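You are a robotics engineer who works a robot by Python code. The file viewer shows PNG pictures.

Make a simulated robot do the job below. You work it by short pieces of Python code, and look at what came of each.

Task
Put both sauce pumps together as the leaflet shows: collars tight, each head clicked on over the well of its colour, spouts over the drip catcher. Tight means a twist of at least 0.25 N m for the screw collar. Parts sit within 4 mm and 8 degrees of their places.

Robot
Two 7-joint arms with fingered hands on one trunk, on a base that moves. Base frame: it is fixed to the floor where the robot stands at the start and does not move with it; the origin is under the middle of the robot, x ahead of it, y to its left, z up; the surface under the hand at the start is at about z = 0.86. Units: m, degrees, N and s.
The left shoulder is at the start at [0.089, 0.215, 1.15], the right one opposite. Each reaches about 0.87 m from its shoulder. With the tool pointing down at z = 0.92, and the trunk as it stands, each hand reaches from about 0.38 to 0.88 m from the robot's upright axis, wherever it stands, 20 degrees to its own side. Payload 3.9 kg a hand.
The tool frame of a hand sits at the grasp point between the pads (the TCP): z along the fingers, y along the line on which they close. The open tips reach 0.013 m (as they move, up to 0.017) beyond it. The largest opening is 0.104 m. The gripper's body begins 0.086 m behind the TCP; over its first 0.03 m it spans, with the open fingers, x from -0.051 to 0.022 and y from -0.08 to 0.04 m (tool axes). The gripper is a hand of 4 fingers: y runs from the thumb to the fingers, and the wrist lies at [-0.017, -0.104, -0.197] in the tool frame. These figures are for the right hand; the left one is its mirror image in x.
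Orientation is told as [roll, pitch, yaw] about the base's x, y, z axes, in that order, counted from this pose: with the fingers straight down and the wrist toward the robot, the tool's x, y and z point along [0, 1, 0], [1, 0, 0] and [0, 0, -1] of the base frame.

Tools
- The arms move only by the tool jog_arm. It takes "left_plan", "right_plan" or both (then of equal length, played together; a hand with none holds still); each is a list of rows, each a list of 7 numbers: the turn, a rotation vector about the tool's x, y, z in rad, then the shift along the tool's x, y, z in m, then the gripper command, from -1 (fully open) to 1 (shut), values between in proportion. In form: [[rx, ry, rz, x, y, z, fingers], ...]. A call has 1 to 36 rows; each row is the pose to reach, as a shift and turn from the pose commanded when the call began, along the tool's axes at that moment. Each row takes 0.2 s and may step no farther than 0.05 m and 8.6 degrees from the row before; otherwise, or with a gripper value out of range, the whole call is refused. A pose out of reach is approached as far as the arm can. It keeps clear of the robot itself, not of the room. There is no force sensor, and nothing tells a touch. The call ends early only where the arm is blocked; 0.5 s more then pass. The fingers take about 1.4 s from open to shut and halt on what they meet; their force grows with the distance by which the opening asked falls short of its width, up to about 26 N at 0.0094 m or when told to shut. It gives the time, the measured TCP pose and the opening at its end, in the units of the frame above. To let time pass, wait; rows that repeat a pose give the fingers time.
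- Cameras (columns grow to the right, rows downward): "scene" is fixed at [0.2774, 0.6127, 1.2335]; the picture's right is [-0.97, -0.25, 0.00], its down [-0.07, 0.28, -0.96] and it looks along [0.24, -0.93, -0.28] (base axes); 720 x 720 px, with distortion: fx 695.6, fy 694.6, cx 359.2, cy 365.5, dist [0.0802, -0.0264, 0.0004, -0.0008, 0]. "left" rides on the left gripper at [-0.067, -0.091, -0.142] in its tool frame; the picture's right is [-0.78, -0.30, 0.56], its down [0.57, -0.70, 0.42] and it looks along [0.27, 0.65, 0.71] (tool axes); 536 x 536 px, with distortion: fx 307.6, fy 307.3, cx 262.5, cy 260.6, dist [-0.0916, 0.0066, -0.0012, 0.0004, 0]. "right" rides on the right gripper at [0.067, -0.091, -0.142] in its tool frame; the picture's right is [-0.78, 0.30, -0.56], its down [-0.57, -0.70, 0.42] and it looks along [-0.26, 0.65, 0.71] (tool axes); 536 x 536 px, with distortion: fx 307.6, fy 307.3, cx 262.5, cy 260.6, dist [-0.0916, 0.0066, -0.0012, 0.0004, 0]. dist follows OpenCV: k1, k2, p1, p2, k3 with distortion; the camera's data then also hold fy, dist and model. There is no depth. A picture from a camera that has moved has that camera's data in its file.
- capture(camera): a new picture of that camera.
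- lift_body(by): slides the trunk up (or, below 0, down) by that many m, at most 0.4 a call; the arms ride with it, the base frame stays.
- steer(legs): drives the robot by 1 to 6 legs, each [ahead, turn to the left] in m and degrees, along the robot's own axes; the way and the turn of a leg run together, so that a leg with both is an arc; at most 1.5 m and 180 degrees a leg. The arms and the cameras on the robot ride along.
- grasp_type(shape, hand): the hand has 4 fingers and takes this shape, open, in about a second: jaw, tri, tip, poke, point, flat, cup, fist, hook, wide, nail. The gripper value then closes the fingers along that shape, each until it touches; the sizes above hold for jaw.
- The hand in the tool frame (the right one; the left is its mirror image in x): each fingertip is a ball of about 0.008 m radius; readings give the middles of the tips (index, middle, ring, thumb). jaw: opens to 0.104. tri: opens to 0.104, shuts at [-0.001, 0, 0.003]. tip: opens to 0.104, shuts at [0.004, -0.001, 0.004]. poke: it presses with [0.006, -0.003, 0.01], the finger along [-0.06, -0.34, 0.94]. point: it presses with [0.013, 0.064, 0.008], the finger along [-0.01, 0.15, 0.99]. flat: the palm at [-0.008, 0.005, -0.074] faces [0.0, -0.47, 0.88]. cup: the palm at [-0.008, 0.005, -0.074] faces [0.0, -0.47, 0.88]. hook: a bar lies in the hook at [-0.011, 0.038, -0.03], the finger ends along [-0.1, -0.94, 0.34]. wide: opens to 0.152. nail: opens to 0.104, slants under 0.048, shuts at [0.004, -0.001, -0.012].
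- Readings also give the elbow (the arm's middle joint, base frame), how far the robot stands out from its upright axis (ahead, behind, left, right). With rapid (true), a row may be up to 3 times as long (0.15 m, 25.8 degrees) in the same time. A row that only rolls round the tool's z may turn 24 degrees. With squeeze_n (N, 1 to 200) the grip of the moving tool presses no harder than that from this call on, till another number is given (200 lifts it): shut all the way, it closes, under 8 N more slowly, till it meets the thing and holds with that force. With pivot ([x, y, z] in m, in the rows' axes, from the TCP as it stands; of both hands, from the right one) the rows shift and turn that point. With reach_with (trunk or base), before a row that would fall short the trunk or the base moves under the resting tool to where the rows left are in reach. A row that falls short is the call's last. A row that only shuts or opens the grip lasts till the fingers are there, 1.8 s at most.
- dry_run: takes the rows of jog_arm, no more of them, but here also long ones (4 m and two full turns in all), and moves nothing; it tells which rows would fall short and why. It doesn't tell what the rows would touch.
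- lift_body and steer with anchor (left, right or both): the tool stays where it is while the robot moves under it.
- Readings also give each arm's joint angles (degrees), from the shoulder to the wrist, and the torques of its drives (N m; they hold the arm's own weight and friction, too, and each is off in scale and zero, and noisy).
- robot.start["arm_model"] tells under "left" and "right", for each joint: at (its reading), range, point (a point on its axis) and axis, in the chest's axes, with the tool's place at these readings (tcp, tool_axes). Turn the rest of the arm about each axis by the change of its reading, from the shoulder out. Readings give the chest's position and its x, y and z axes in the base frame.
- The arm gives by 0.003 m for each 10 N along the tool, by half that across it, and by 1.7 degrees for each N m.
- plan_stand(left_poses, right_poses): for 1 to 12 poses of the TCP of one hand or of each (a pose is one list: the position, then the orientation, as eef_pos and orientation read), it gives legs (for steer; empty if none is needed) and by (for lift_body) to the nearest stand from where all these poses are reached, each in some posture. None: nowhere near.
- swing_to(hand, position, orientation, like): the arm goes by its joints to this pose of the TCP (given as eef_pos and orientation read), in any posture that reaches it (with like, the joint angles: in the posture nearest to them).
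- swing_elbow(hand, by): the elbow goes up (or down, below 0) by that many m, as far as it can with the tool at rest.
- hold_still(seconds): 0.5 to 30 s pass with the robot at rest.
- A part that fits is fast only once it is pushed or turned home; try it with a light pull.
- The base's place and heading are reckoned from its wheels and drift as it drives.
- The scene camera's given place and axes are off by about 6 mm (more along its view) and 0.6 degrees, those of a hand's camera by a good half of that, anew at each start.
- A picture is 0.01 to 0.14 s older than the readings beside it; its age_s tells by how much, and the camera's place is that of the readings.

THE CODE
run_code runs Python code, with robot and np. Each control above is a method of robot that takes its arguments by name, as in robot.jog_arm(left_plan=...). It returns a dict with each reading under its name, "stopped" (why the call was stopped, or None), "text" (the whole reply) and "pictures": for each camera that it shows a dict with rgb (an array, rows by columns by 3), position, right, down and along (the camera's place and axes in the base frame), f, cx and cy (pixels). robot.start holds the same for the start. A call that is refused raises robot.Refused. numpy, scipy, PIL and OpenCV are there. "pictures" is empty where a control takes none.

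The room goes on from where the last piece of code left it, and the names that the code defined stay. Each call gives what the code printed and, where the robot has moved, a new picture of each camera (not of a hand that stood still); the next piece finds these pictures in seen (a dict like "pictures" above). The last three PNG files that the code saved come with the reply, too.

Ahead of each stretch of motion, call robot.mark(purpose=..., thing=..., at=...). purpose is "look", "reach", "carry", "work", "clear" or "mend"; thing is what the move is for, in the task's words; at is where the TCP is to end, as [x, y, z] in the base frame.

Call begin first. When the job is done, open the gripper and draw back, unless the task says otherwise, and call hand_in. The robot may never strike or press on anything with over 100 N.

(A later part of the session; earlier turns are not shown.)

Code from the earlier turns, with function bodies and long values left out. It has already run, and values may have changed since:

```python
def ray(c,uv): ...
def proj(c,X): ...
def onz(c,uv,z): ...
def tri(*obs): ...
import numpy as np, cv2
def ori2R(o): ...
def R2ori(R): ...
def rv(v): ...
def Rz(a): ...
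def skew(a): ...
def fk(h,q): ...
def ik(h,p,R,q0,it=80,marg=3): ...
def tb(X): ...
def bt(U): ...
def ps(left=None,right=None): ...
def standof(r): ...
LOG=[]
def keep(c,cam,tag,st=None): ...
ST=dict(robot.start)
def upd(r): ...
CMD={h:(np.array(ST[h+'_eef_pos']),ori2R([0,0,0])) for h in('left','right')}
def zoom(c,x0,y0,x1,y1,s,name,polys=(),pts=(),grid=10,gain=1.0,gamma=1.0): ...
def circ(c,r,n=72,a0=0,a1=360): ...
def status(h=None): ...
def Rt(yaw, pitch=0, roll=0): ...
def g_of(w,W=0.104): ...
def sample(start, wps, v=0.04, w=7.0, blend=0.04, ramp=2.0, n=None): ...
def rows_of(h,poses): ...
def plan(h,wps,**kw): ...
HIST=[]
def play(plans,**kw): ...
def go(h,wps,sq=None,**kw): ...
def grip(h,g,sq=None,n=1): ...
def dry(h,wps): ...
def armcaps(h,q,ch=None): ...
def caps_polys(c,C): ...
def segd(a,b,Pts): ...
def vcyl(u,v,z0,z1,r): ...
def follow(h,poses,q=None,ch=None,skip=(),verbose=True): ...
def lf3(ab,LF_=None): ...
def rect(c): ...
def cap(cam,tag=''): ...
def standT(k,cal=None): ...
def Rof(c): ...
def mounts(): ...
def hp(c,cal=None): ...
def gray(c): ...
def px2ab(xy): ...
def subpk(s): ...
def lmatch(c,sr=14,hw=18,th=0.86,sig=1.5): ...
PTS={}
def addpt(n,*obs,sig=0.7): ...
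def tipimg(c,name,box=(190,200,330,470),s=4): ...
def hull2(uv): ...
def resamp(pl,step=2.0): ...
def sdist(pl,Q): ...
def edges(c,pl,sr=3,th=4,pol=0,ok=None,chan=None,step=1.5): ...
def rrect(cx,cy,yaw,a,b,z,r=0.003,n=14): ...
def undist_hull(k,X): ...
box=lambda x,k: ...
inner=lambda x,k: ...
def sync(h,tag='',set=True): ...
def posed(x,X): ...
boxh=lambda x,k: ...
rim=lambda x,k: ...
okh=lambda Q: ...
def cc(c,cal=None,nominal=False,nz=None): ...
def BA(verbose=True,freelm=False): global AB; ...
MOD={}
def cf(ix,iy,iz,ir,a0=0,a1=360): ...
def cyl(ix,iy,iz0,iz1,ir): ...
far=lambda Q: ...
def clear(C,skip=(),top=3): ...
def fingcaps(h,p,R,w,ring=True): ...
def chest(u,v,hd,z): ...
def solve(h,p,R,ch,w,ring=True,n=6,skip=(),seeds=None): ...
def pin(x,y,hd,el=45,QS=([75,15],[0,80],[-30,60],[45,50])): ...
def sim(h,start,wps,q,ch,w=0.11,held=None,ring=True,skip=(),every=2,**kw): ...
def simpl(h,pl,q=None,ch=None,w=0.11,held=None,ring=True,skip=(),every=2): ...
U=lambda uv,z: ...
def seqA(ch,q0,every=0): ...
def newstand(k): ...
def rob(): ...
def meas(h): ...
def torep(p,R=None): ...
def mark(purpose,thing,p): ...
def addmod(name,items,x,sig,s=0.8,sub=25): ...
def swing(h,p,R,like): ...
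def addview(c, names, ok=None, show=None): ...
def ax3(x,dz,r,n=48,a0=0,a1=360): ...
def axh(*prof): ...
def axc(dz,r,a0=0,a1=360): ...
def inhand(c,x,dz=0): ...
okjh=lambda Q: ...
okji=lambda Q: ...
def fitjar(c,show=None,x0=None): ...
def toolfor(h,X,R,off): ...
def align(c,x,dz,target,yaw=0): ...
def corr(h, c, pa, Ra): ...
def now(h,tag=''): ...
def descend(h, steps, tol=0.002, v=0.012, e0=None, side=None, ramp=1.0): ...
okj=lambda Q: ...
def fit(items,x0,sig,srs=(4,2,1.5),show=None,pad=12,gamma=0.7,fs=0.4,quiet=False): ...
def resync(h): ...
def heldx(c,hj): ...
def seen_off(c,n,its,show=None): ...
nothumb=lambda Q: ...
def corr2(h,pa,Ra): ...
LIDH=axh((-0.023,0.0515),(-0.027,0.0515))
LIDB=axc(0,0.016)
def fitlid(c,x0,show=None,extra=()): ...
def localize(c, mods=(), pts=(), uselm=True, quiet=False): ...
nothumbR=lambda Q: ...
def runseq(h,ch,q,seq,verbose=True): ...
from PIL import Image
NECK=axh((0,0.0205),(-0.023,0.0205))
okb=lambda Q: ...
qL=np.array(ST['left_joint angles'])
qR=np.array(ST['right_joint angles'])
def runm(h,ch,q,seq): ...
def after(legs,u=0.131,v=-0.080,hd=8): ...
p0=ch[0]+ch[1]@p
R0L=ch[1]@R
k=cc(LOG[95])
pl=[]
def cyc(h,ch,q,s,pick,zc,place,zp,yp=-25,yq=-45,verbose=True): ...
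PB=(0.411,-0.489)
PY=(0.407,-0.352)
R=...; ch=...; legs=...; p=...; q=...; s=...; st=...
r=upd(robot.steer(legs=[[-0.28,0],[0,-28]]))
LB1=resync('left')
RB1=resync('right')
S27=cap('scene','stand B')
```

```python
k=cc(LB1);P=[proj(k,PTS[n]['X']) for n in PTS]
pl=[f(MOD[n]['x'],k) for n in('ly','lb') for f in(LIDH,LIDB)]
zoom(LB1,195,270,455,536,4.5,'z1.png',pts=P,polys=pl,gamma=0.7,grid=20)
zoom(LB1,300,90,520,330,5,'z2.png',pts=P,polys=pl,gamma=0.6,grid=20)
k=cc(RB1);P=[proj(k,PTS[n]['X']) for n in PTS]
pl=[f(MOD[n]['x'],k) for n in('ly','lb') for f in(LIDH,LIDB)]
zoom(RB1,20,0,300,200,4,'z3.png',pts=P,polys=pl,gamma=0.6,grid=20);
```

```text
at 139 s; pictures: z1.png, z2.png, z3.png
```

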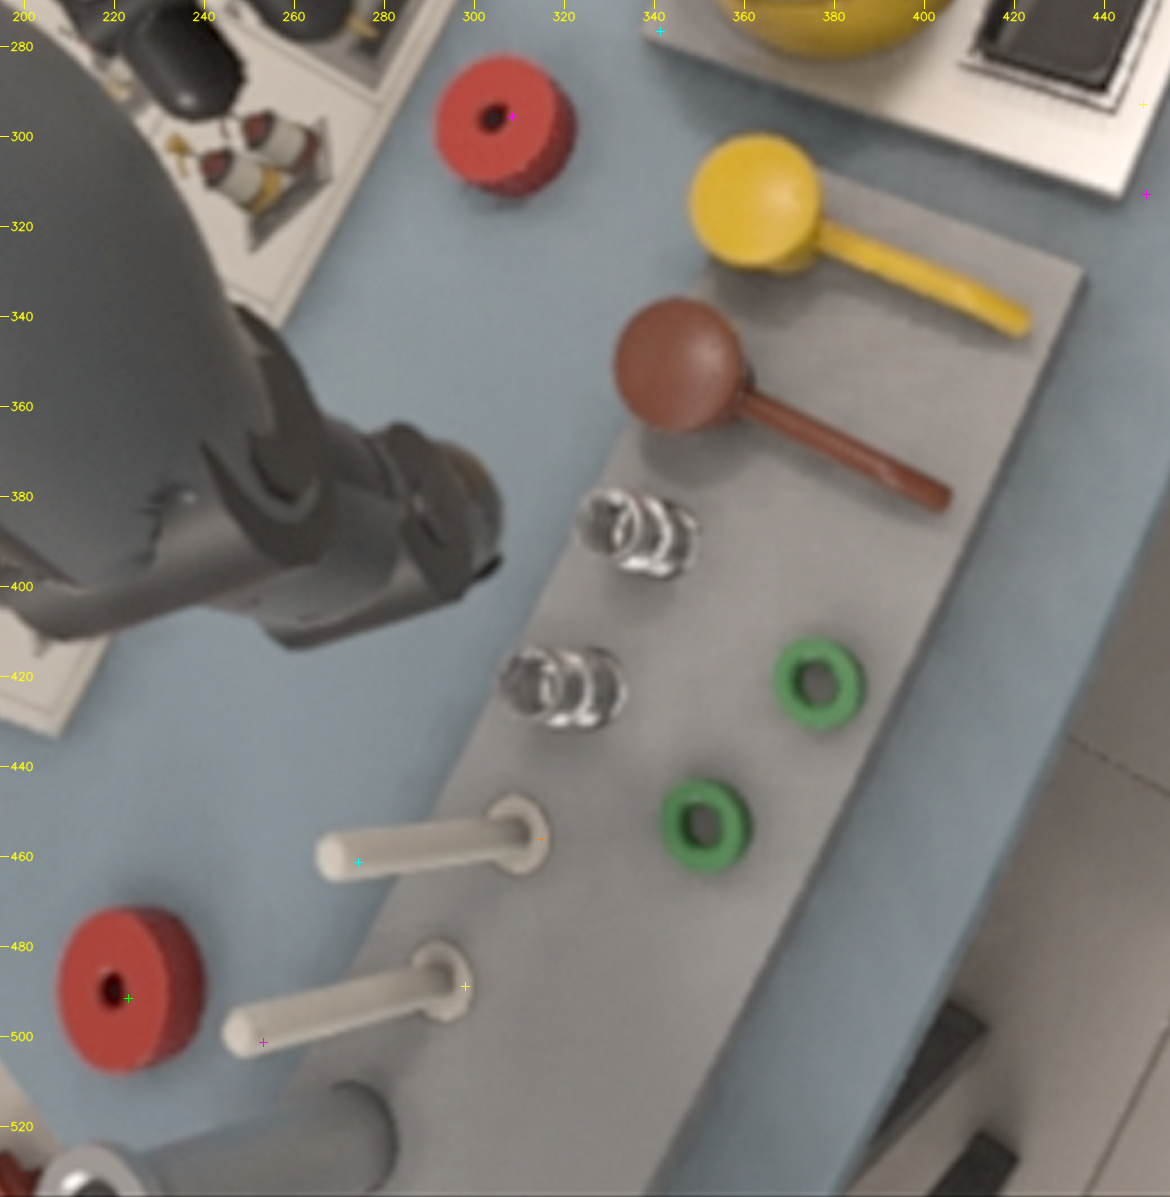

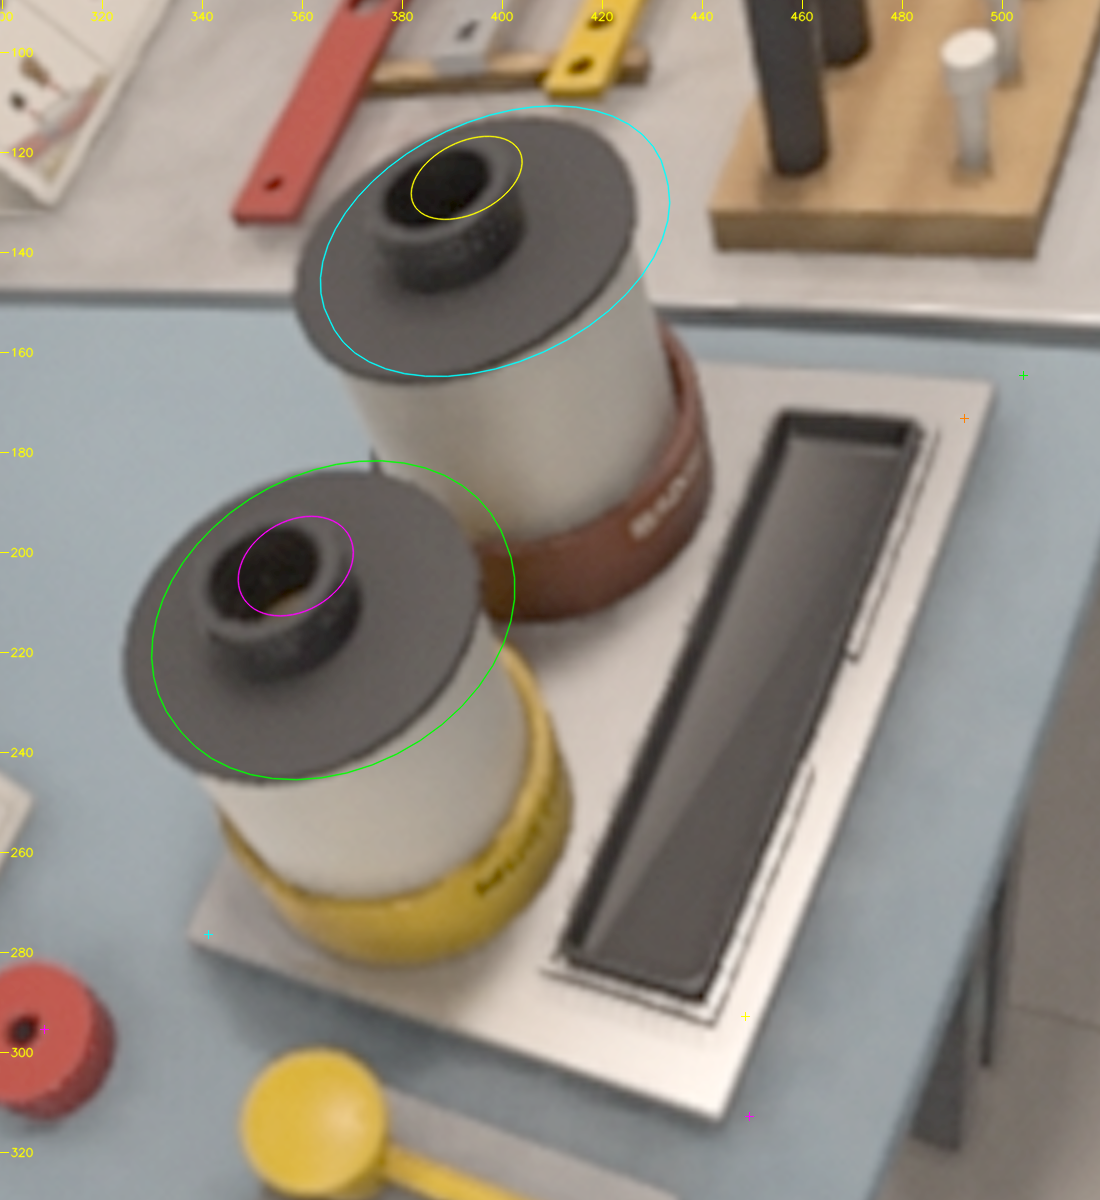

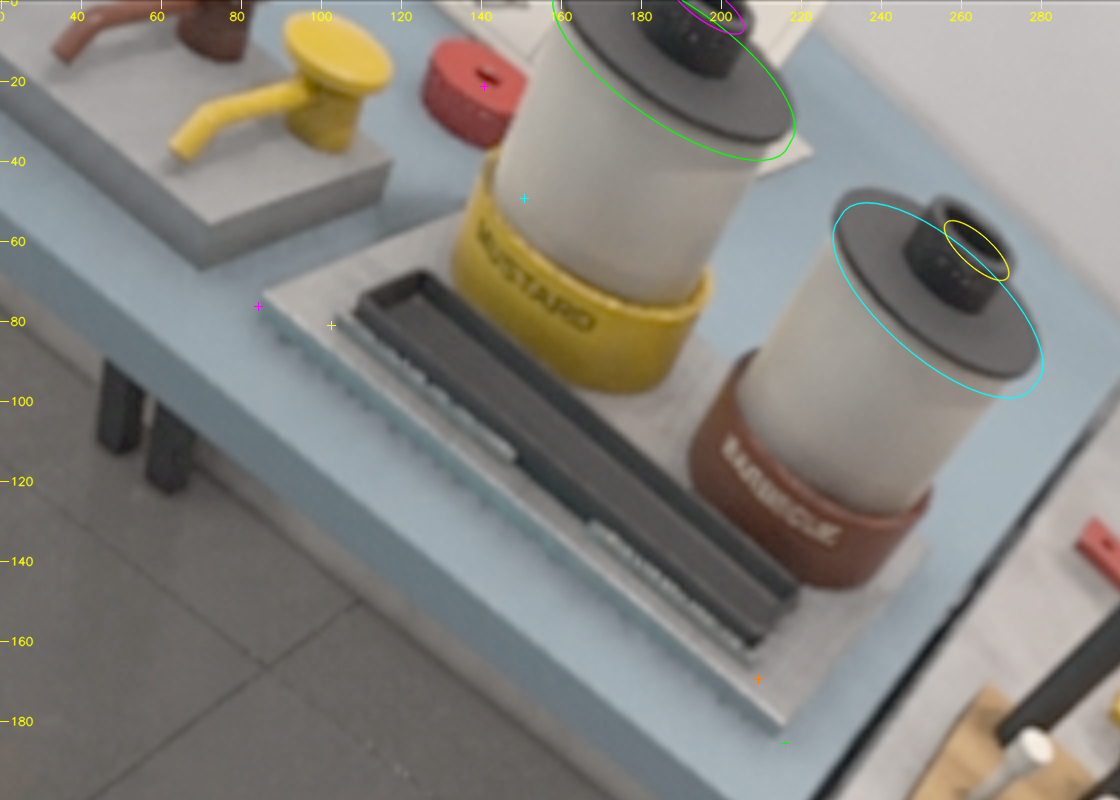

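```python
for n,uv in dict(collarR=(304.2,295.8),collarL=(219.5,489.6),p2top=(268.6,460.3),p1top=(248.2,498.9),p2base=(309.7,454.9),p1base=(292.8,487.4),baseFL=(444.2,313.4),baseFR=(498.4,166.0),baseBL=(337,276.4)).items():
    X=PTS[n]['X'].copy();addpt(n,(LB1,uv));PTS[n]['X']=X
for n,uv in dict(collarR=(141.4,18.1),baseFL=(85.1,72.9),baseFR=(215.4,181.4)).items():
    X=PTS[n]['X'].copy();addpt(n,(RB1,uv));PTS[n]['X']=X
LB1['lm']=np.zeros((0,3))
BA(False)
lmatch(LB1);print(len(LB1['lm']))
for c,n,ok in [(LB1,'ly',None),(LB1,'lb',None),(RB1,'ly',None),(RB1,'lb',None)]:
    its=[(c,LIDH,dict(pol=1,ok=ok))]
    x=fit(its,MOD[n]['x'],[.002,.002,0.0005,0,0],srs=(3,1.5));print(n,np.round(tb(x[:3]-MOD[n]['x'][:3])*1e3,1));addmod(n,its,x,None)
for n,ok in [('ly',lambda Q:(Q[:,1]>311)|(Q[:,0]<533)),('lb',lambda Q:(Q[:,1]>298.5)&(Q[:,0]>568)&(Q[:,0]<603))]:
    its=[(S27,LIDH,dict(pol=1,ok=ok)),(S27,NECK,dict(pol=1,ok=(lambda Q:(Q[:,1]<299)&(Q[:,0]<545)) if n=='ly' else (lambda Q:Q[:,1]<286)))]
    x=fit(its,MOD[n]['x'],[.002,.002,0.001,0,0],srs=(2,1.5));print(n,np.round(tb(x[:3]-MOD[n]['x'][:3])*1e3,1))
    if n=='ly':addmod(n,its,x,None)
BA(False)
for n in ('ly','lb'):print(n,tb(MOD[n]['x'][:3]))
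for n in PTS:print(n,tb(PTS[n]['X']),end=';')
print(np.round(LB1['nz']*1e3,1),np.round(RB1['nz']*1e3,1))
k=cc(LB1);P=[proj(k,PTS[n]['X']) for n in PTS]
pl=[f(MOD[n]['x'],k) for n in('ly','lb') for f in(LIDH,LIDB)]
zoom(LB1,195,90,520,536,2.6,'z1.png',pts=P,polys=pl,gamma=0.7,grid=20);
```

```text
scene [-1.3  1.4  5.7  3.5 -1.8 -4.8] +- [1.1 1.3 0.9 1.  1.1 0.8]
left [-0.6  1.1 -1.9  1.9 -3.1 -2.8] +- [0.7 0.7 0.8 1.  0.9 0.9]
right [ 0.3  0.   1.6 -0.7 -2.5 -2. ] +- [0.7 0.6 0.7 1.  0.9 0.8]
st1 [-2.3 -2.4  0.4 -0.3  0.7 -8.1] +- [1.2 1.1 0.4 0.8 0.8 1.2]
st2 [ 1.  -1.1 -0.3  0.7 -0.8 -1.5] +- [0.8 0.7 0.3 0.6 0.7 0.9]
st3 [-8.2 -2.2 -0.1  0.2  0.3 -1.2] +- [1.3 1.5 0.5 0.9 0.9 2.2]
8
fit [ 0.2577 -0.4724  1.0318 -0.     -0.    ] sd [0.2 0.3 0.4] [(98, 127, 0.11, 0.11)]
ly [0.7 0.9 0.7]
fit [ 0.213  -0.6018  1.0315  0.      0.    ] sd [0.2 0.4 0.4] [(98, 128, 0.14, 0.14)]
lb [0.5 0.9 0.7]
fit [ 0.2579 -0.4728  1.0314 -0.     -0.    ] sd [0.9 0.2 0.4] [(99, 70, 0.14, 0.04)]
ly [1.  0.6 0.3]
fit [ 0.2138 -0.6016  1.0314  0.      0.    ] sd [0.8 0.3 0.4] [(99, 89, 0.11, 0.08)]
lb [1.1 1.5 0.5]
fit [ 0.2576 -0.4726  1.0308 -0.     -0.    ] sd [0.1 1.7 0.4] [(100, 65, 0.11, 0.04), (100, 12, 0.16, 0.05)]
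ly [ 0.6  0.7 -0.3]
fit [ 0.2125 -0.6009  1.0307  0.      0.    ] sd [0.2 1.7 0.3] [(100, 24, 0.04, -0.01), (100, 27, 0.24, 0.2)]
lb [-0.4  1.6 -0.1]
scene [-1.1  1.5  5.8  3.5 -1.6 -4.7] +- [1.1 1.2 0.9 1.  1.1 0.8]
left [-0.5  1.  -1.9  2.1 -3.1 -2.7] +- [0.7 0.7 0.8 1.  0.9 0.9]
right [ 0.4  0.   1.7 -0.5 -2.3 -1.9] +- [0.7 0.6 0.7 0.9 0.9 0.8]
st1 [-2.2 -2.6  0.4 -0.4  0.9 -8.3] +- [1.2 1.1 0.4 0.8 0.8 1.1]
st2 [ 1.1 -1.  -0.3  0.7 -0.8 -1.5] +- [0.8 0.7 0.3 0.6 0.7 0.9]
st3 [-8.8 -2.2 -0.2  0.7  0.3 -1.2] +- [1.2 1.3 0.4 0.9 0.8 1.7]
ly [ 0.407  -0.3523  1.031 ]
lb [ 0.4108 -0.4891  1.0309]
collarL [0.4812 0.1391 0.8841];collarR [ 0.5084 -0.2301  0.8847];tube1 [0.3709 0.1712 1.0165];tube2 [0.3705 0.1063 1.0159];ball1 [0.3129 0.1721 0.89  ];ball2 [0.3125 0.1272 0.8896];p1top [0.3701 0.0466 0.9982];p2top [ 0.3701 -0.0083  0.9983];p1base [0.3702 0.0466 0.8829];p2base [ 0.37   -0.0082  0.8832];trayBL [0.4008 0.2013 0.8832];trayFL [0.2854 0.202  0.8837];baseBL [ 0.4707 -0.2874  0.8728];seatFL [ 0.2927 -0.312   0.8819];seatFR [ 0.2931 -0.5289  0.8814];baseFR [ 0.2821 -0.5547  0.8726];baseFL [ 0.2829 -0.2861  0.873 ];[ 0.1  0.1  0.   0.7 -0.2  0.2] [-0.1 -0.1 -0.2 -0.1  0.7 -0.3]
at 139 s; pictures: z1.png
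```

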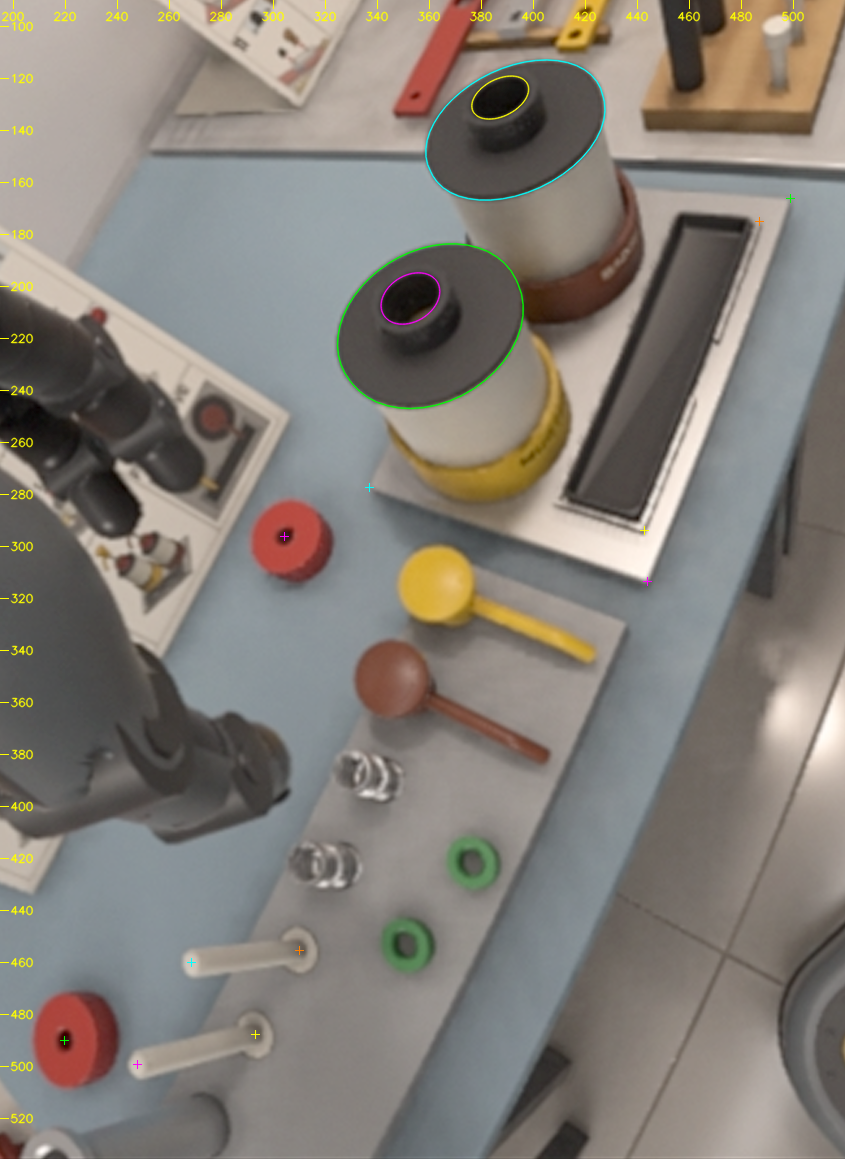

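```python
x1=np.r_[PTS['tube1']['X'],0,0];x2=np.r_[PTS['tube2']['X'],0,0]
k=cc(S27)
def tp(x,k):return [axc(0,0.0195)(x,k),axc(-0.006,0.0195)(x,k),axc(0,0.0115)(x,k),axh((-0.006,0.0148),(-0.127,0.0148))(x,k)]
a=zoom(S27,345,370,445,440,10,'z1.png',polys=tp(x1,k)+[np.zeros((2,2))]+tp(x2,k),gamma=0.8)
b=zoom(S27,345,490,445,555,10,'z2.png',polys=tp(x1,k)+[np.zeros((2,2))]+tp(x2,k),gamma=0.8)
k=cc(LOG[1])
b=zoom(LOG[1],290,450,440,536,7,'z3.png',polys=tp(x1,k)+[np.zeros((2,2))]+tp(x2,k),gamma=0.8)
```

```text
at 139 s; pictures: z1.png, z2.png, z3.png
```

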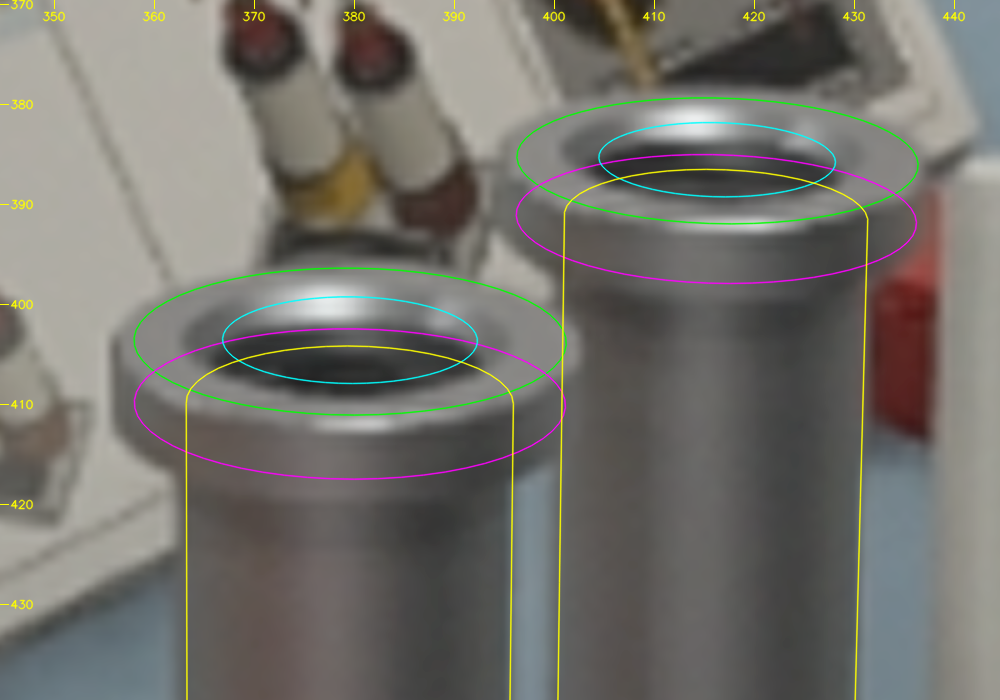

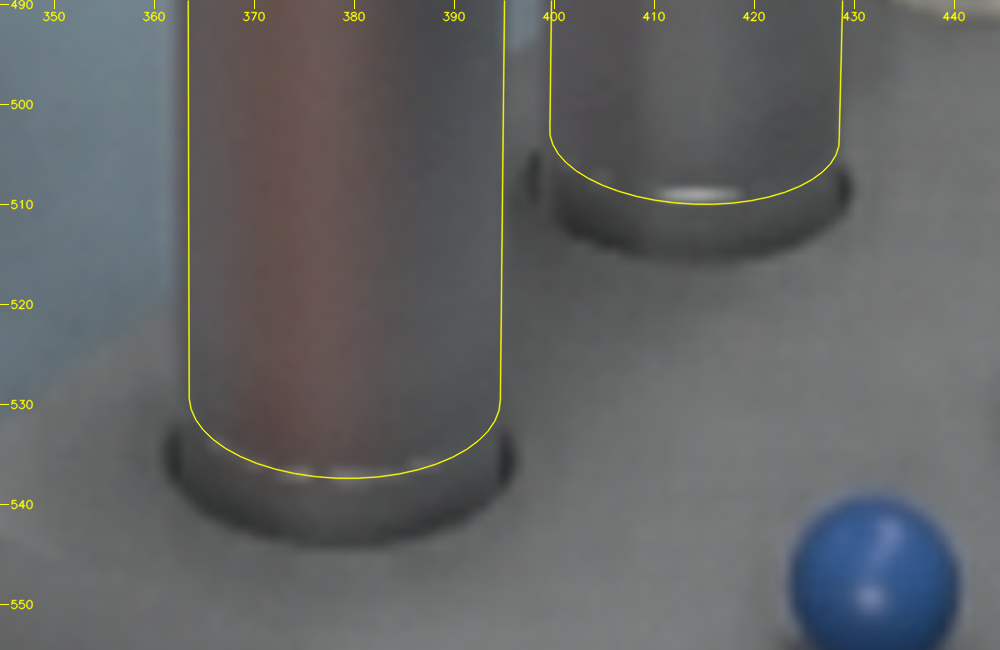

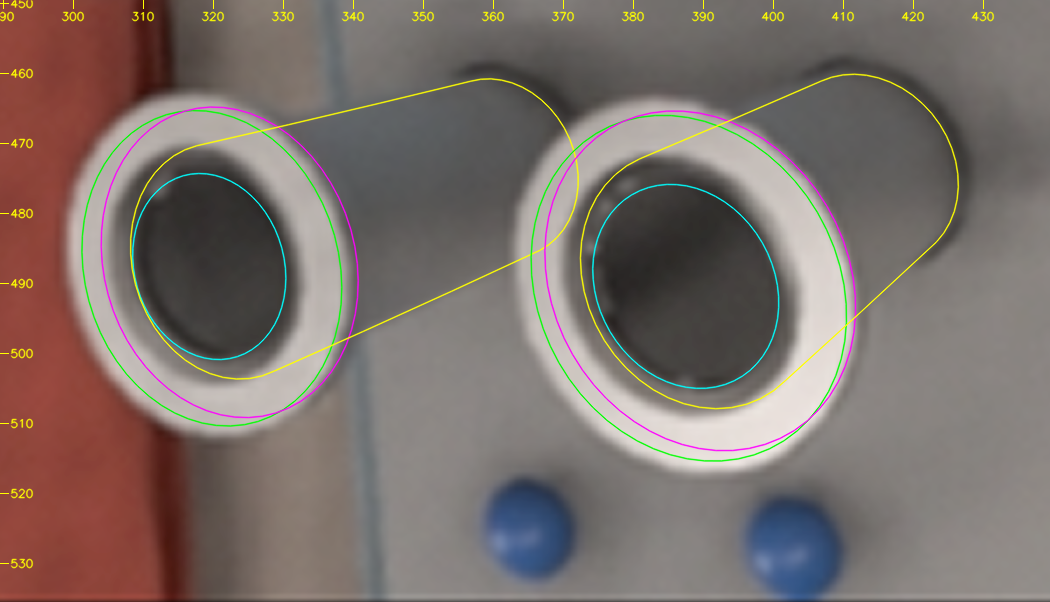

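```python
FLG=axh((-0.0004,0.021),(-0.0066,0.021));TMOUTH=axc(0,0.0145);TBODY=axh((-0.007,0.015),(-0.135,0.015))
L_=LOG[1]
for n,x0,okf,okb,okl in [('t1',x1,lambda Q:(Q[:,0]<360)|((Q[:,0]>398)&(Q[:,1]<401)),lambda Q:(Q[:,1]>425)&(Q[:,1]<500)&((Q[:,0]<370)|(Q[:,1]<490)),lambda Q:Q[:,0]<325),('t2',x2,lambda Q:(Q[:,1]<381)|(Q[:,0]>434),lambda Q:(Q[:,1]>405)&(Q[:,1]<480),lambda Q:(Q[:,1]>490)&(Q[:,0]<405))]:
    its=[(S27,FLG,dict(ok=okf)),(S27,TBODY,dict(ok=okb)),(L_,FLG,dict(ok=okl,pol=-1)),(L_,TMOUTH,dict(pol=1))]
    x=fit(its,x0,[.002,.002,.002,.005,.005],srs=(2,1.5),show=f'z_{n}.png');print(n,tb(x[:3]),np.degrees(x[3:]))
    globals()['X'+n]=x
```

```text
fit [ 0.4079  0.0307  1.0165 -0.0008  0.002 ] sd [0.1 0.1 0.1 4.6 1.8] [(100, 13, 0.07, 0.04), (100, 91, 0.42, 0.42), (1, 54, 0.07, -0.01)]
t1 [0.371  0.1722 1.0165] [-0.0442  0.1128]
fit [ 0.3847 -0.0306  1.0169 -0.0015  0.001 ] sd [0.1 0.1 0.1 4.5 1.5] [(100, 30, 0.28, 0.1), (100, 94, 0.24, 0.24), (1, 38, 0.07, -0.01)]
t2 [0.3708 0.1067 1.0169] [-0.0856  0.0555]
at 139 s; pictures: z_t1.png, z_t2.png
```

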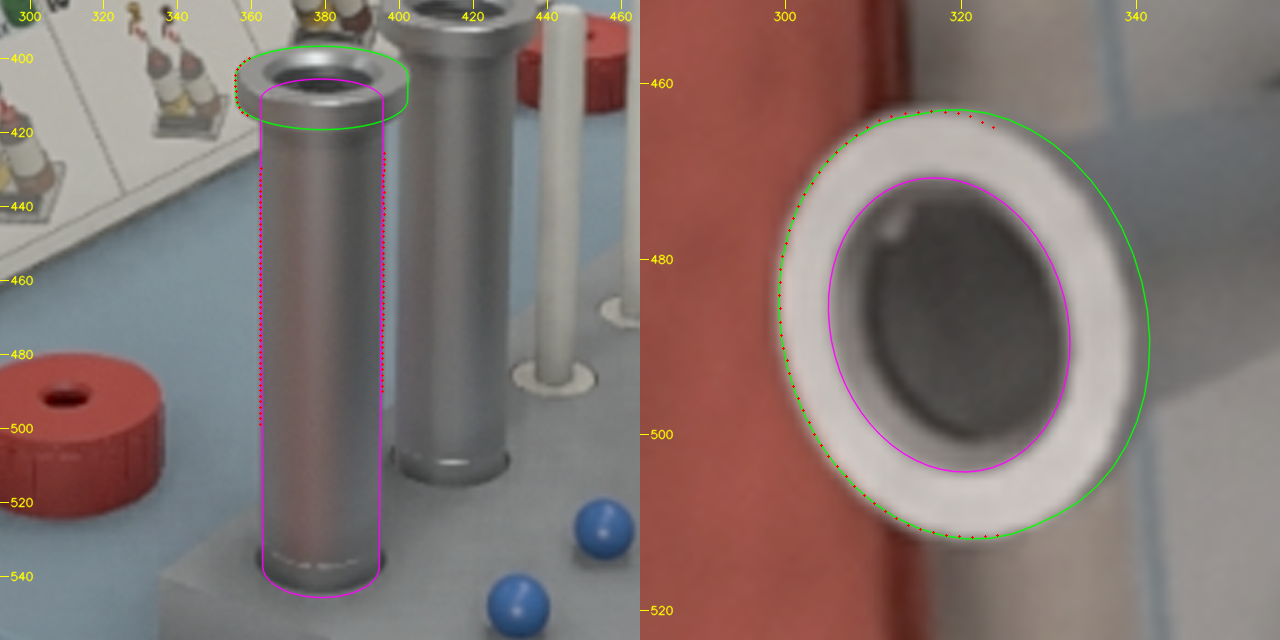

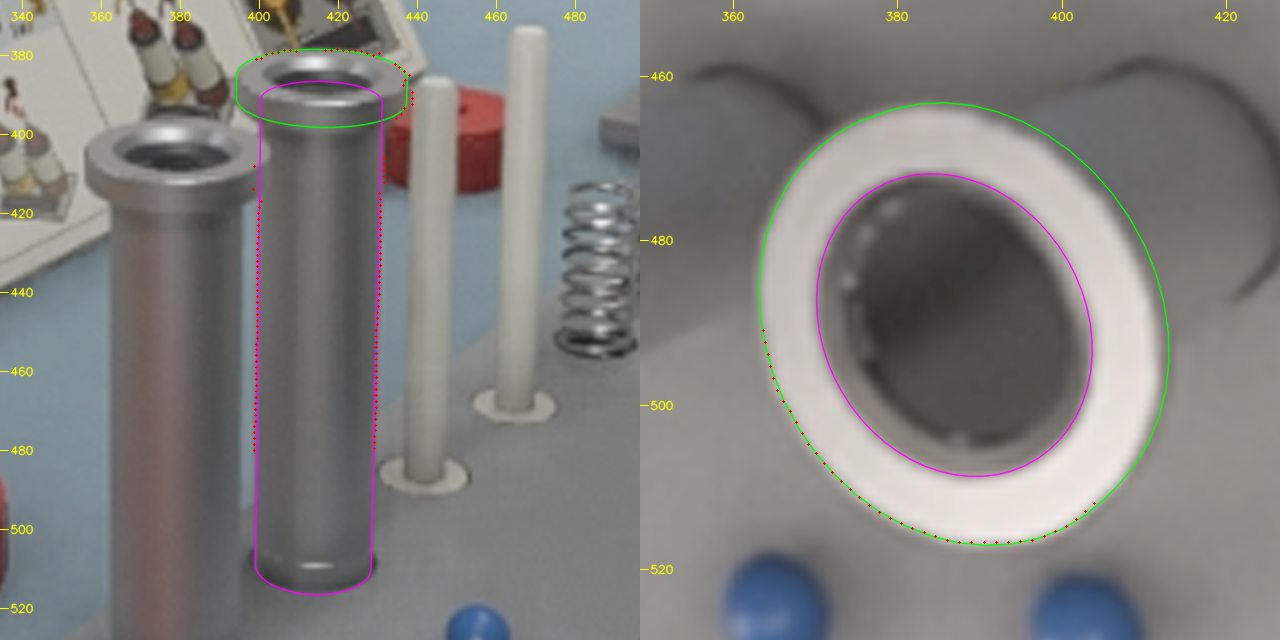

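```python
resync('left');resync('right')
OFF=np.array([0.0015,-0.003,0])
Rp=Rt(-25);T2=Xt2[:3].copy();T1=Xt1[:3].copy()
hov=toolfor('left',T2+[0,0,0.04],Rp,OFF)
pl=plan('left',[(bt([0.385,-0.06,1.135]),Rt(-30)),(hov+[0,0,0.02],Rp),(hov,Rp)],v=0.045,blend=0.06)
q,s=simpl('left',pl,w=0.06,ring=False,every=3)
mark('reach','steel tube',hov)
play({'left':pl})
c=sync('left','over tube2',set=False);lmatch(c);print(len(c['lm']));status('left');LT=c
```

```text
[ 0.308 -0.156  1.216] [  11.    3.  -22.  141.   -1. -112.   12.] 0.0063 [0.07 0.04 1.12] [(0.228, 'elbow', 'tube2'), (0.231, 'fing', 'lidY')]
   [ 0.368 -0.075  1.151] [   2.    7.   -6.  136.    8. -100.    2.] 0.0 [0.04 0.08 1.12] [(0.142, 'thumbtip', 'pist2'), (0.152, 'fing', 'pist2')]
   [0.378 0.04  1.1  ] [ -9.   9.  11. 135.  20. -91.  -9.] 0.0 [-0.01  0.12  1.12] [(0.074, 'thumbtip', 'tube2'), (0.085, 'thumbtip', 'pist1')]
   [0.373 0.104 1.057] [-15.   8.  20. 131.  26. -84. -16.] 0.0002 [-0.04  0.13  1.12] [(0.027, 'thumbtip', 'tube2'), (0.029, 'fing', 'tube2')]
worst (0.027, 'thumbtip', 'tube2', 9) emax 0.0063 q [-15.   8.  20. 131.  26. -84. -16.]
left #103 true [ 0.3859 -0.0325  1.0569] tb [0.3726 0.1054 1.0569] ori [  0.11  -0.01 -45.66] err [ 0.2  1.3 -0. ] [ 0.07 -0.09 -0.06] w 0.0593
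73
left p [ 0.3859 -0.0333  1.0563] tb [0.3729 0.1046 1.0563] ori [0.1, -0.1, -45.5] w 0.0593 err mm [ 0.2  0.5 -0.6] deg [ 0.04 -0.12  0.03]
   q [-21.3, 21.2, 15.2, 131.5, 32.2, -76.3, -6.1] elb [-0.044  0.202  1.147] tq [4.23, 4.71, 4.27, 8.47, -0.96, 0.71, 0.27]
   t 141.4 stopped None chest [-0.1756, -0.0559, 1.4036] [-0.175, -0.056, -41.4]
at 141 s; pictures: scene, left
```

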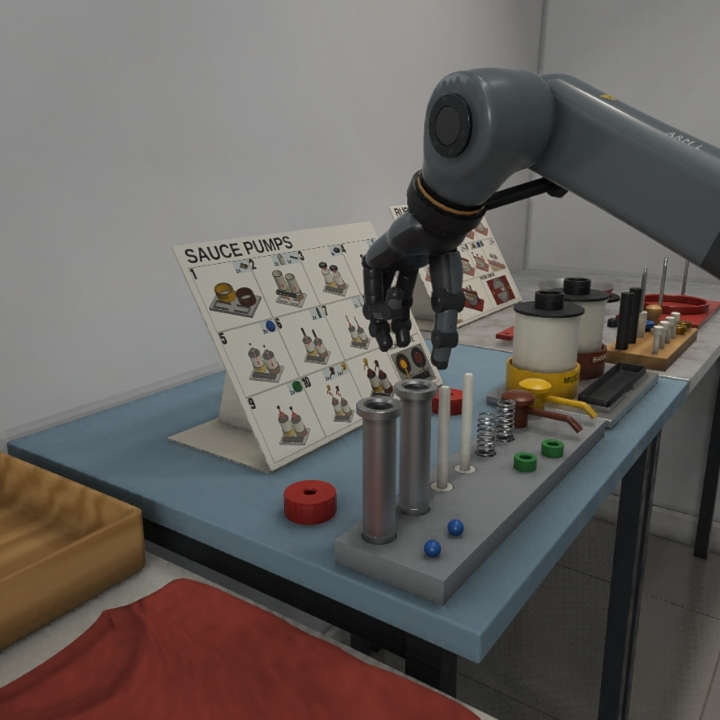

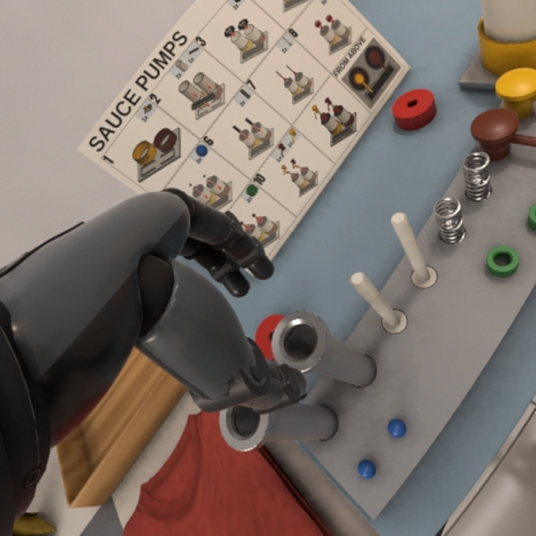

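```python
localize(LT)
k=cc(LT);P=[proj(k,PTS[n]['X']) for n in PTS]
zoom(LT,200,190,460,500,4,'z1.png',pts=P,polys=[f(x,k) for x in(Xt1,Xt2) for f in(FLG,TMOUTH,TBODY)],gamma=0.7,grid=20)
zoom(LT,380,50,536,300,5,'z2.png',pts=P,gamma=0.7,grid=20);
```

```text
loc #103 [ 0.  -1.   0.9 -1.3 -1.3 -1. ] lm 73 []
at 141 s; pictures: z1.png, z2.png
```

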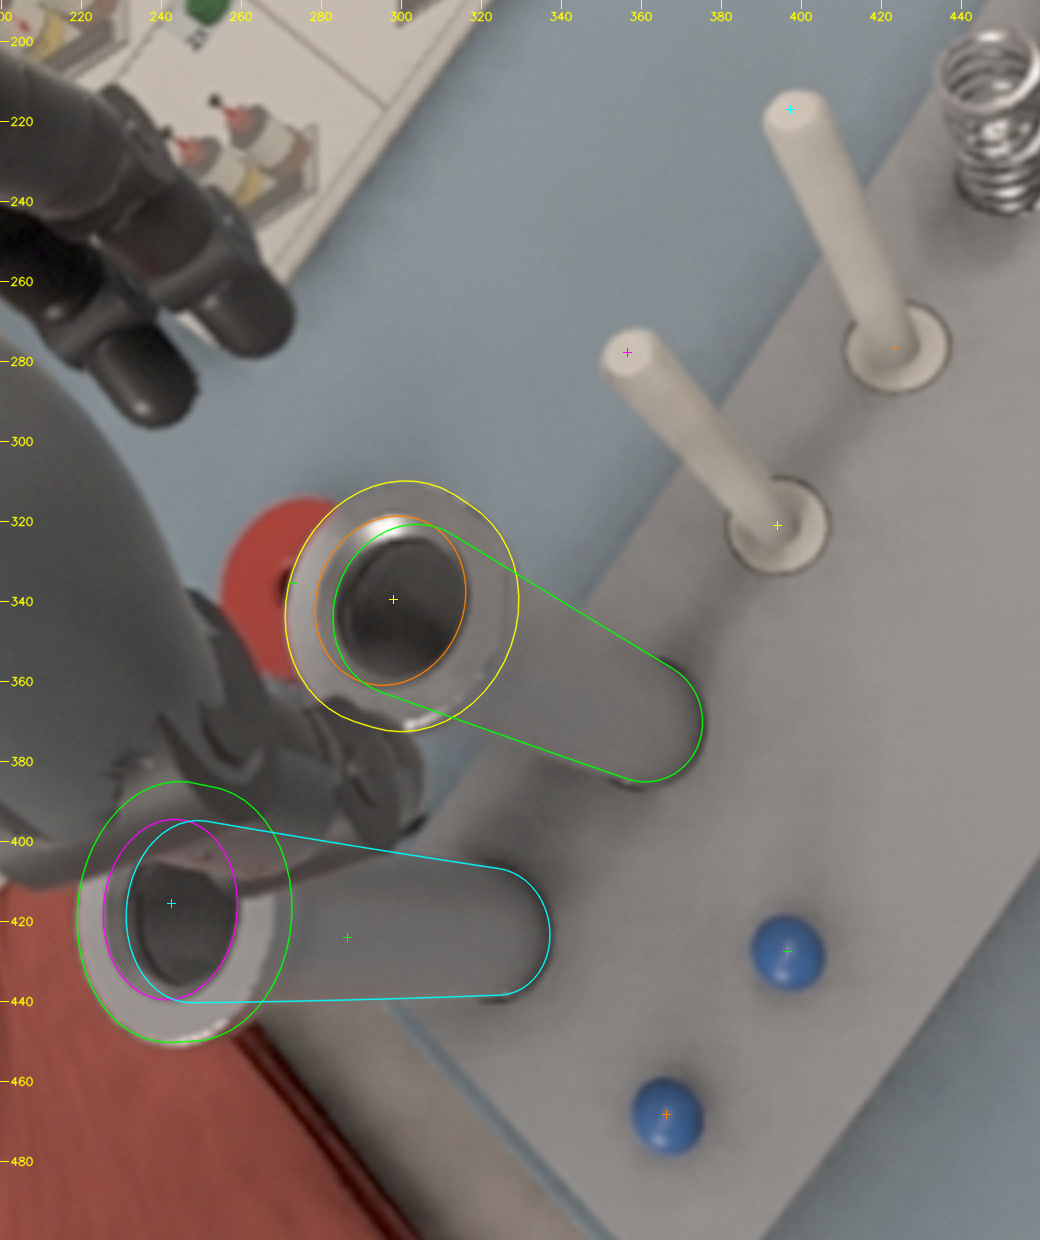

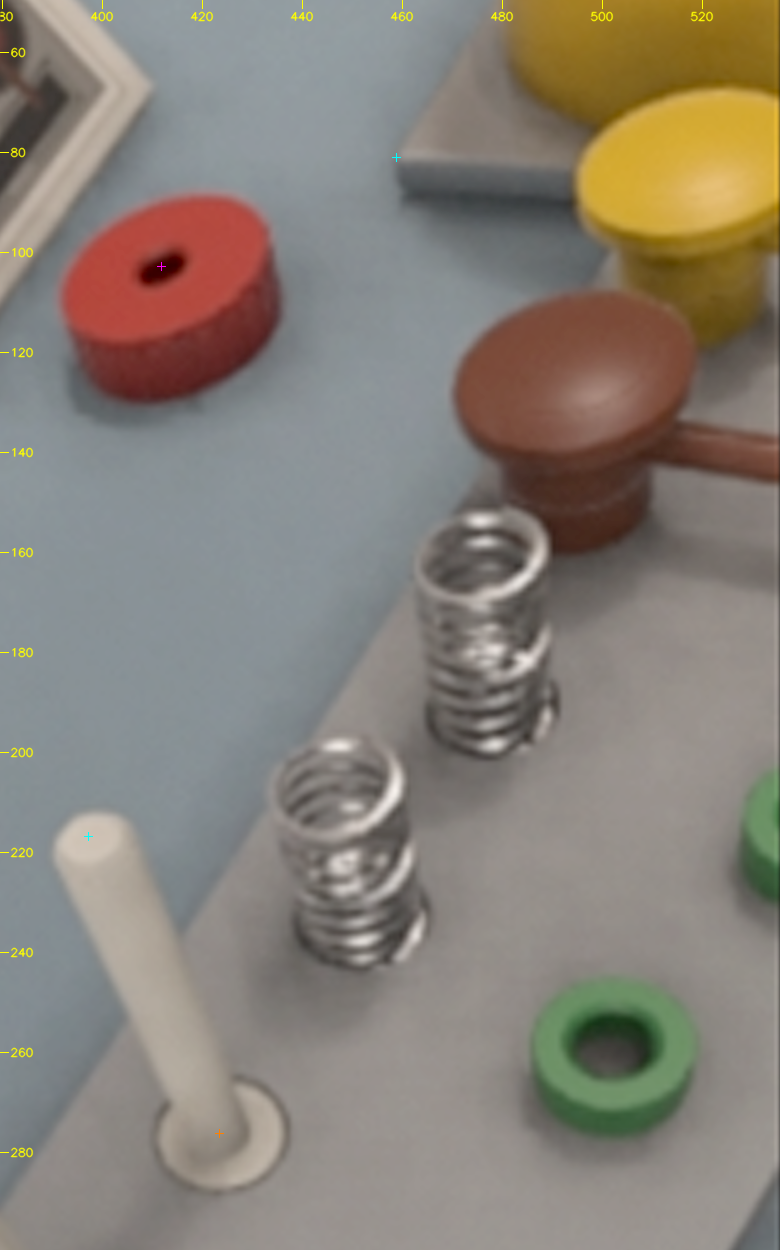

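```python
for n,uv in dict(p1top=(357.5,277.6),p2top=(398.6,217),ball2=(396.6,427.8),ball1=(366.5,468.8),p1base=(394.1,321),p2base=(424,276.2),collarR=(411.9,102.8)).items():
    X=PTS[n]['X'].copy();addpt(n,(LT,uv),sig=0.5);PTS[n]['X']=X
BA(False)
its=[(LT,FLG,dict(ok=lambda Q:(Q[:,1]<345)&(Q[:,0]<322))),(S27,FLG,dict(ok=lambda Q:(Q[:,1]<381)|(Q[:,0]>434))),(S27,TBODY,dict(ok=lambda Q:(Q[:,1]>405)&(Q[:,1]<480))),(LT,TBODY,dict(ok=lambda Q:(Q[:,0]>335)&(Q[:,0]<355),th=2))]
Xt2=fit(its,Xt2,[.002,.002,.001,.003,.003],srs=(2,1.5));print(tb(Xt2[:3]))
pa=toolfor('left',np.r_[Xt2[:2],1.0125],Rp,OFF);pc,Rc=corr('left',LT,pa,Rp)
print(np.round(tb(pc-CMD['left'][0])*1e3,1))
mark('reach','steel tube',pa)
go('left',[(pc,Rc)],v=0.025)
c=sync('left','at tube2',set=False);print(np.round(tb(hp(c)[0]-pa)*1e3,1))
grip('left',1,sq=11)
c=sync('left','tube2 gripped',set=False);print(np.round(ST['left_fingertips'],4));status('left')
```

```text
scene [-0.9  1.4  5.6  3.6 -1.5 -4.5] +- [1.1 1.2 0.9 1.  1.  0.7]
left [-0.5  0.9 -2.1  2.2 -2.9 -2.4] +- [0.7 0.7 0.7 0.9 0.9 0.8]
right [ 0.5  0.1  1.7 -0.5 -2.  -1.7] +- [0.7 0.6 0.7 0.9 0.9 0.8]
st1 [-2.1 -2.6  0.4 -0.3  1.  -8.5] +- [1.1 1.1 0.4 0.8 0.8 1.1]
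st2 [ 1.1 -1.1 -0.3  0.7 -0.7 -1.5] +- [0.8 0.7 0.3 0.6 0.7 0.9]
st3 [-7.9 -2.3 -0.1  0.4 -0.1 -2.6] +- [1.  1.1 0.4 0.8 0.7 1.2]
fit [ 0.3845 -0.0303  1.0171  0.0038  0.0006] sd [0.1 0.1 0.1 1.  1.4] [(103, 45, 0.12, 0.09), (100, 32, 0.33, 0.04), (100, 94, 0.27, 0.27), (103, 27, 0.26, 0.2)]
[0.3705 0.1069 1.0171]
[ -1.   -0.2 -45. ]
left #104 true [ 0.387  -0.0335  1.012 ] tb [0.3741 0.1048 1.012 ] ori [  0.09  -0.01 -45.7 ] err [2.3 0.1 0.2] [ 0.06 -0.22 -0.28] w 0.0593
[ 1.4  0.5 -0.5]
left #105 true [ 0.387  -0.0333  1.0117] tb [0.374  0.105  1.0117] ori [  0.11   0.03 -45.7 ] err [ 2.3  0.3 -0.2] [ 0.1  -0.21 -0.28] w 0.0349
[[-0.0091  0.0223  0.0043]
 [ 0.0105  0.0239  0.0031]
 [ 0.0301 -0.0065 -0.0552]
 [ 0.0002 -0.0283  0.0034]]
left p [ 0.386  -0.0333  1.0104] tb [0.373  0.1047 1.0104] ori [0.1, -0.1, -45.5] w 0.0349 err mm [ 1.3  0.4 -1.5] deg [ 0.03 -0.29 -0.23]
   q [-22.8, 19.2, 12.3, 126.2, 29.9, -69.4, -8.8] elb [-0.053  0.19   1.145] tq [4.66, 3.81, 4.85, 8.43, -0.87, 1.13, 0.2]
   t 144.0 stopped None chest [-0.1753, -0.0553, 1.4035] [-0.175, -0.056, -41.4]
at 144 s; pictures: scene, left
```

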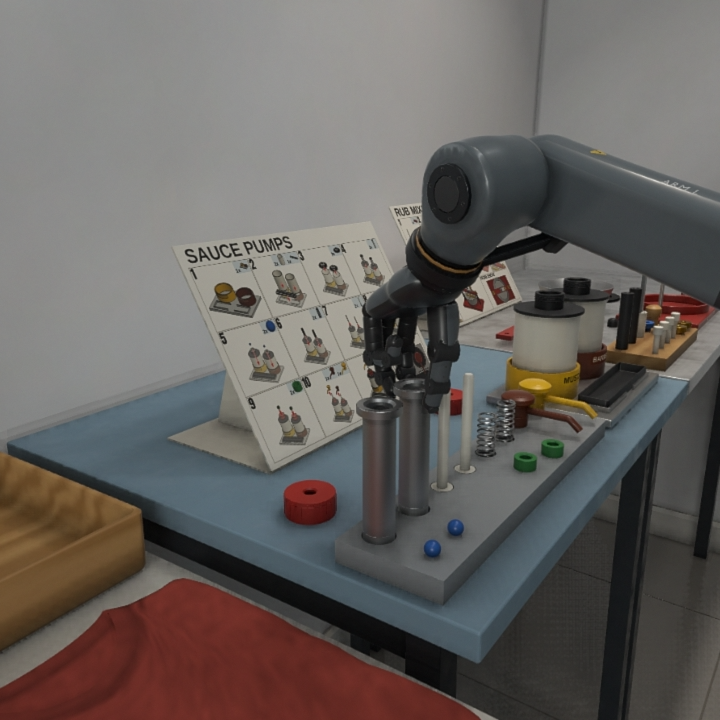

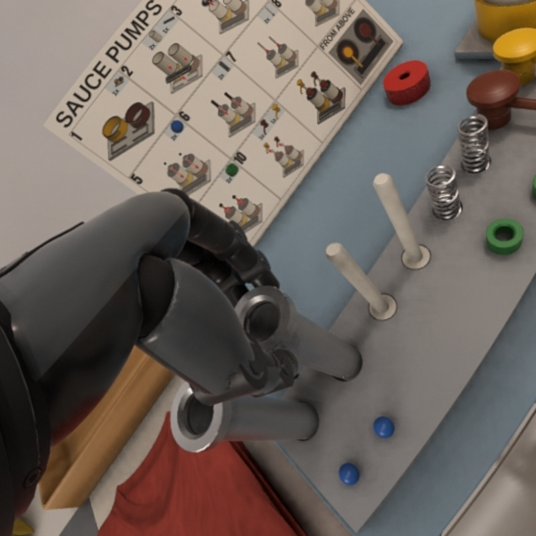

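```python
S28=cap('scene','tube2 gripped');k=cc(S28)
a=zoom(S28,360,350,470,440,7,None,polys=[FLG(Xt2,k),TBODY(Xt2,k)],gamma=0.6)
lmatch(c);localize(c);k=cc(c)
b=zoom(c,225,270,335,360,7,None,polys=[FLG(Xt2,k),TMOUTH(Xt2,k),TBODY(Xt2,k)],gamma=0.6)
Image.fromarray(np.hstack([a,b])).save('z1.png')
```

```text
loc #105 [-0.5  0.   0.3 -0.2 -0.5 -0.8] lm 64 []
at 144 s; pictures: z1.png
```

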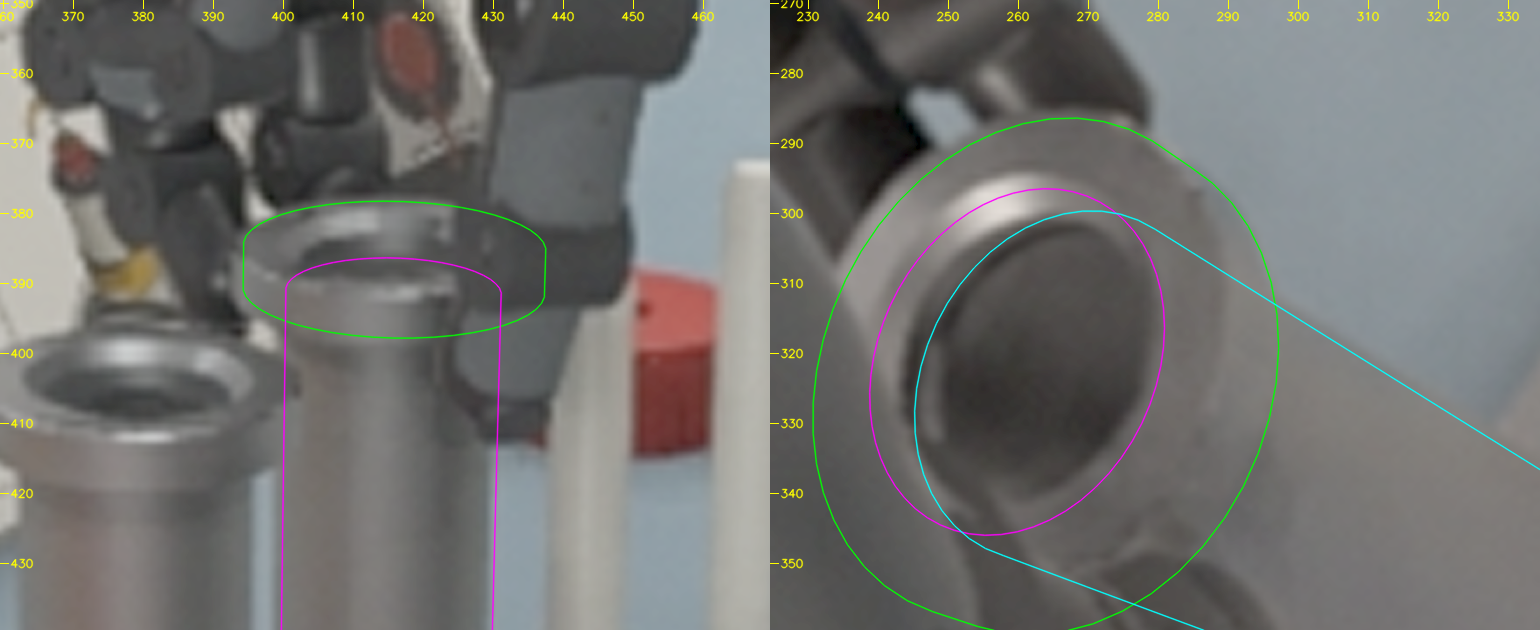

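```python
mark('carry','steel tube',MOD['lb']['x'][:3]+[0,0,0.004])
go('left',[(CMD['left'][0]+[0,0,0.05],)],v=0.015,ramp=1.5)
c=sync('left','tube2 lifted',set=False);LT2=c;S29=cap('scene','tube2 lifted');lmatch(c);localize(c)
x0=Xt2.copy();x0[:3]+=hp(c)[0]-hp(LOG[105])[0]
k=cc(S29);a=zoom(S29,350,320,490,520,4,None,polys=[FLG(x0,k),TBODY(x0,k)],gamma=0.6,grid=20)
k=cc(c);b=zoom(c,200,230,400,430,4,None,polys=[FLG(x0,k),TBODY(x0,k)],gamma=0.6,grid=20)
Image.fromarray(np.hstack([a,b])).save('z1.png');status('left')
```

```text
left #107 true [ 0.3864 -0.034   1.0628] tb [0.3737 0.1041 1.0628] ori [  0.16  -0.11 -45.7 ] err [ 1.7 -0.4  1. ] [ 0.03 -0.33 -0.28] w 0.0288
  loc #107 [-0.4  0.5  0.1  0.3 -0.2 -0.5] lm 75 []
left p [ 0.3855 -0.033   1.063 ] tb [0.3725 0.1048 1.063 ] ori [0.2, -0.1, -45.5] w 0.0288 err mm [0.8 0.7 1.1] deg [ 0.1  -0.36 -0.23]
   q [-21.3, 21.9, 15.4, 132.3, 32.6, -77.0, -5.3] elb [-0.04   0.201  1.148] tq [5.01, 4.69, 5.75, 8.67, -0.76, 1.11, 0.22]
   t 145.4 stopped None chest [-0.1753, -0.0553, 1.4036] [-0.175, -0.056, -41.4]
at 145 s; pictures: scene, left, z1.png
```

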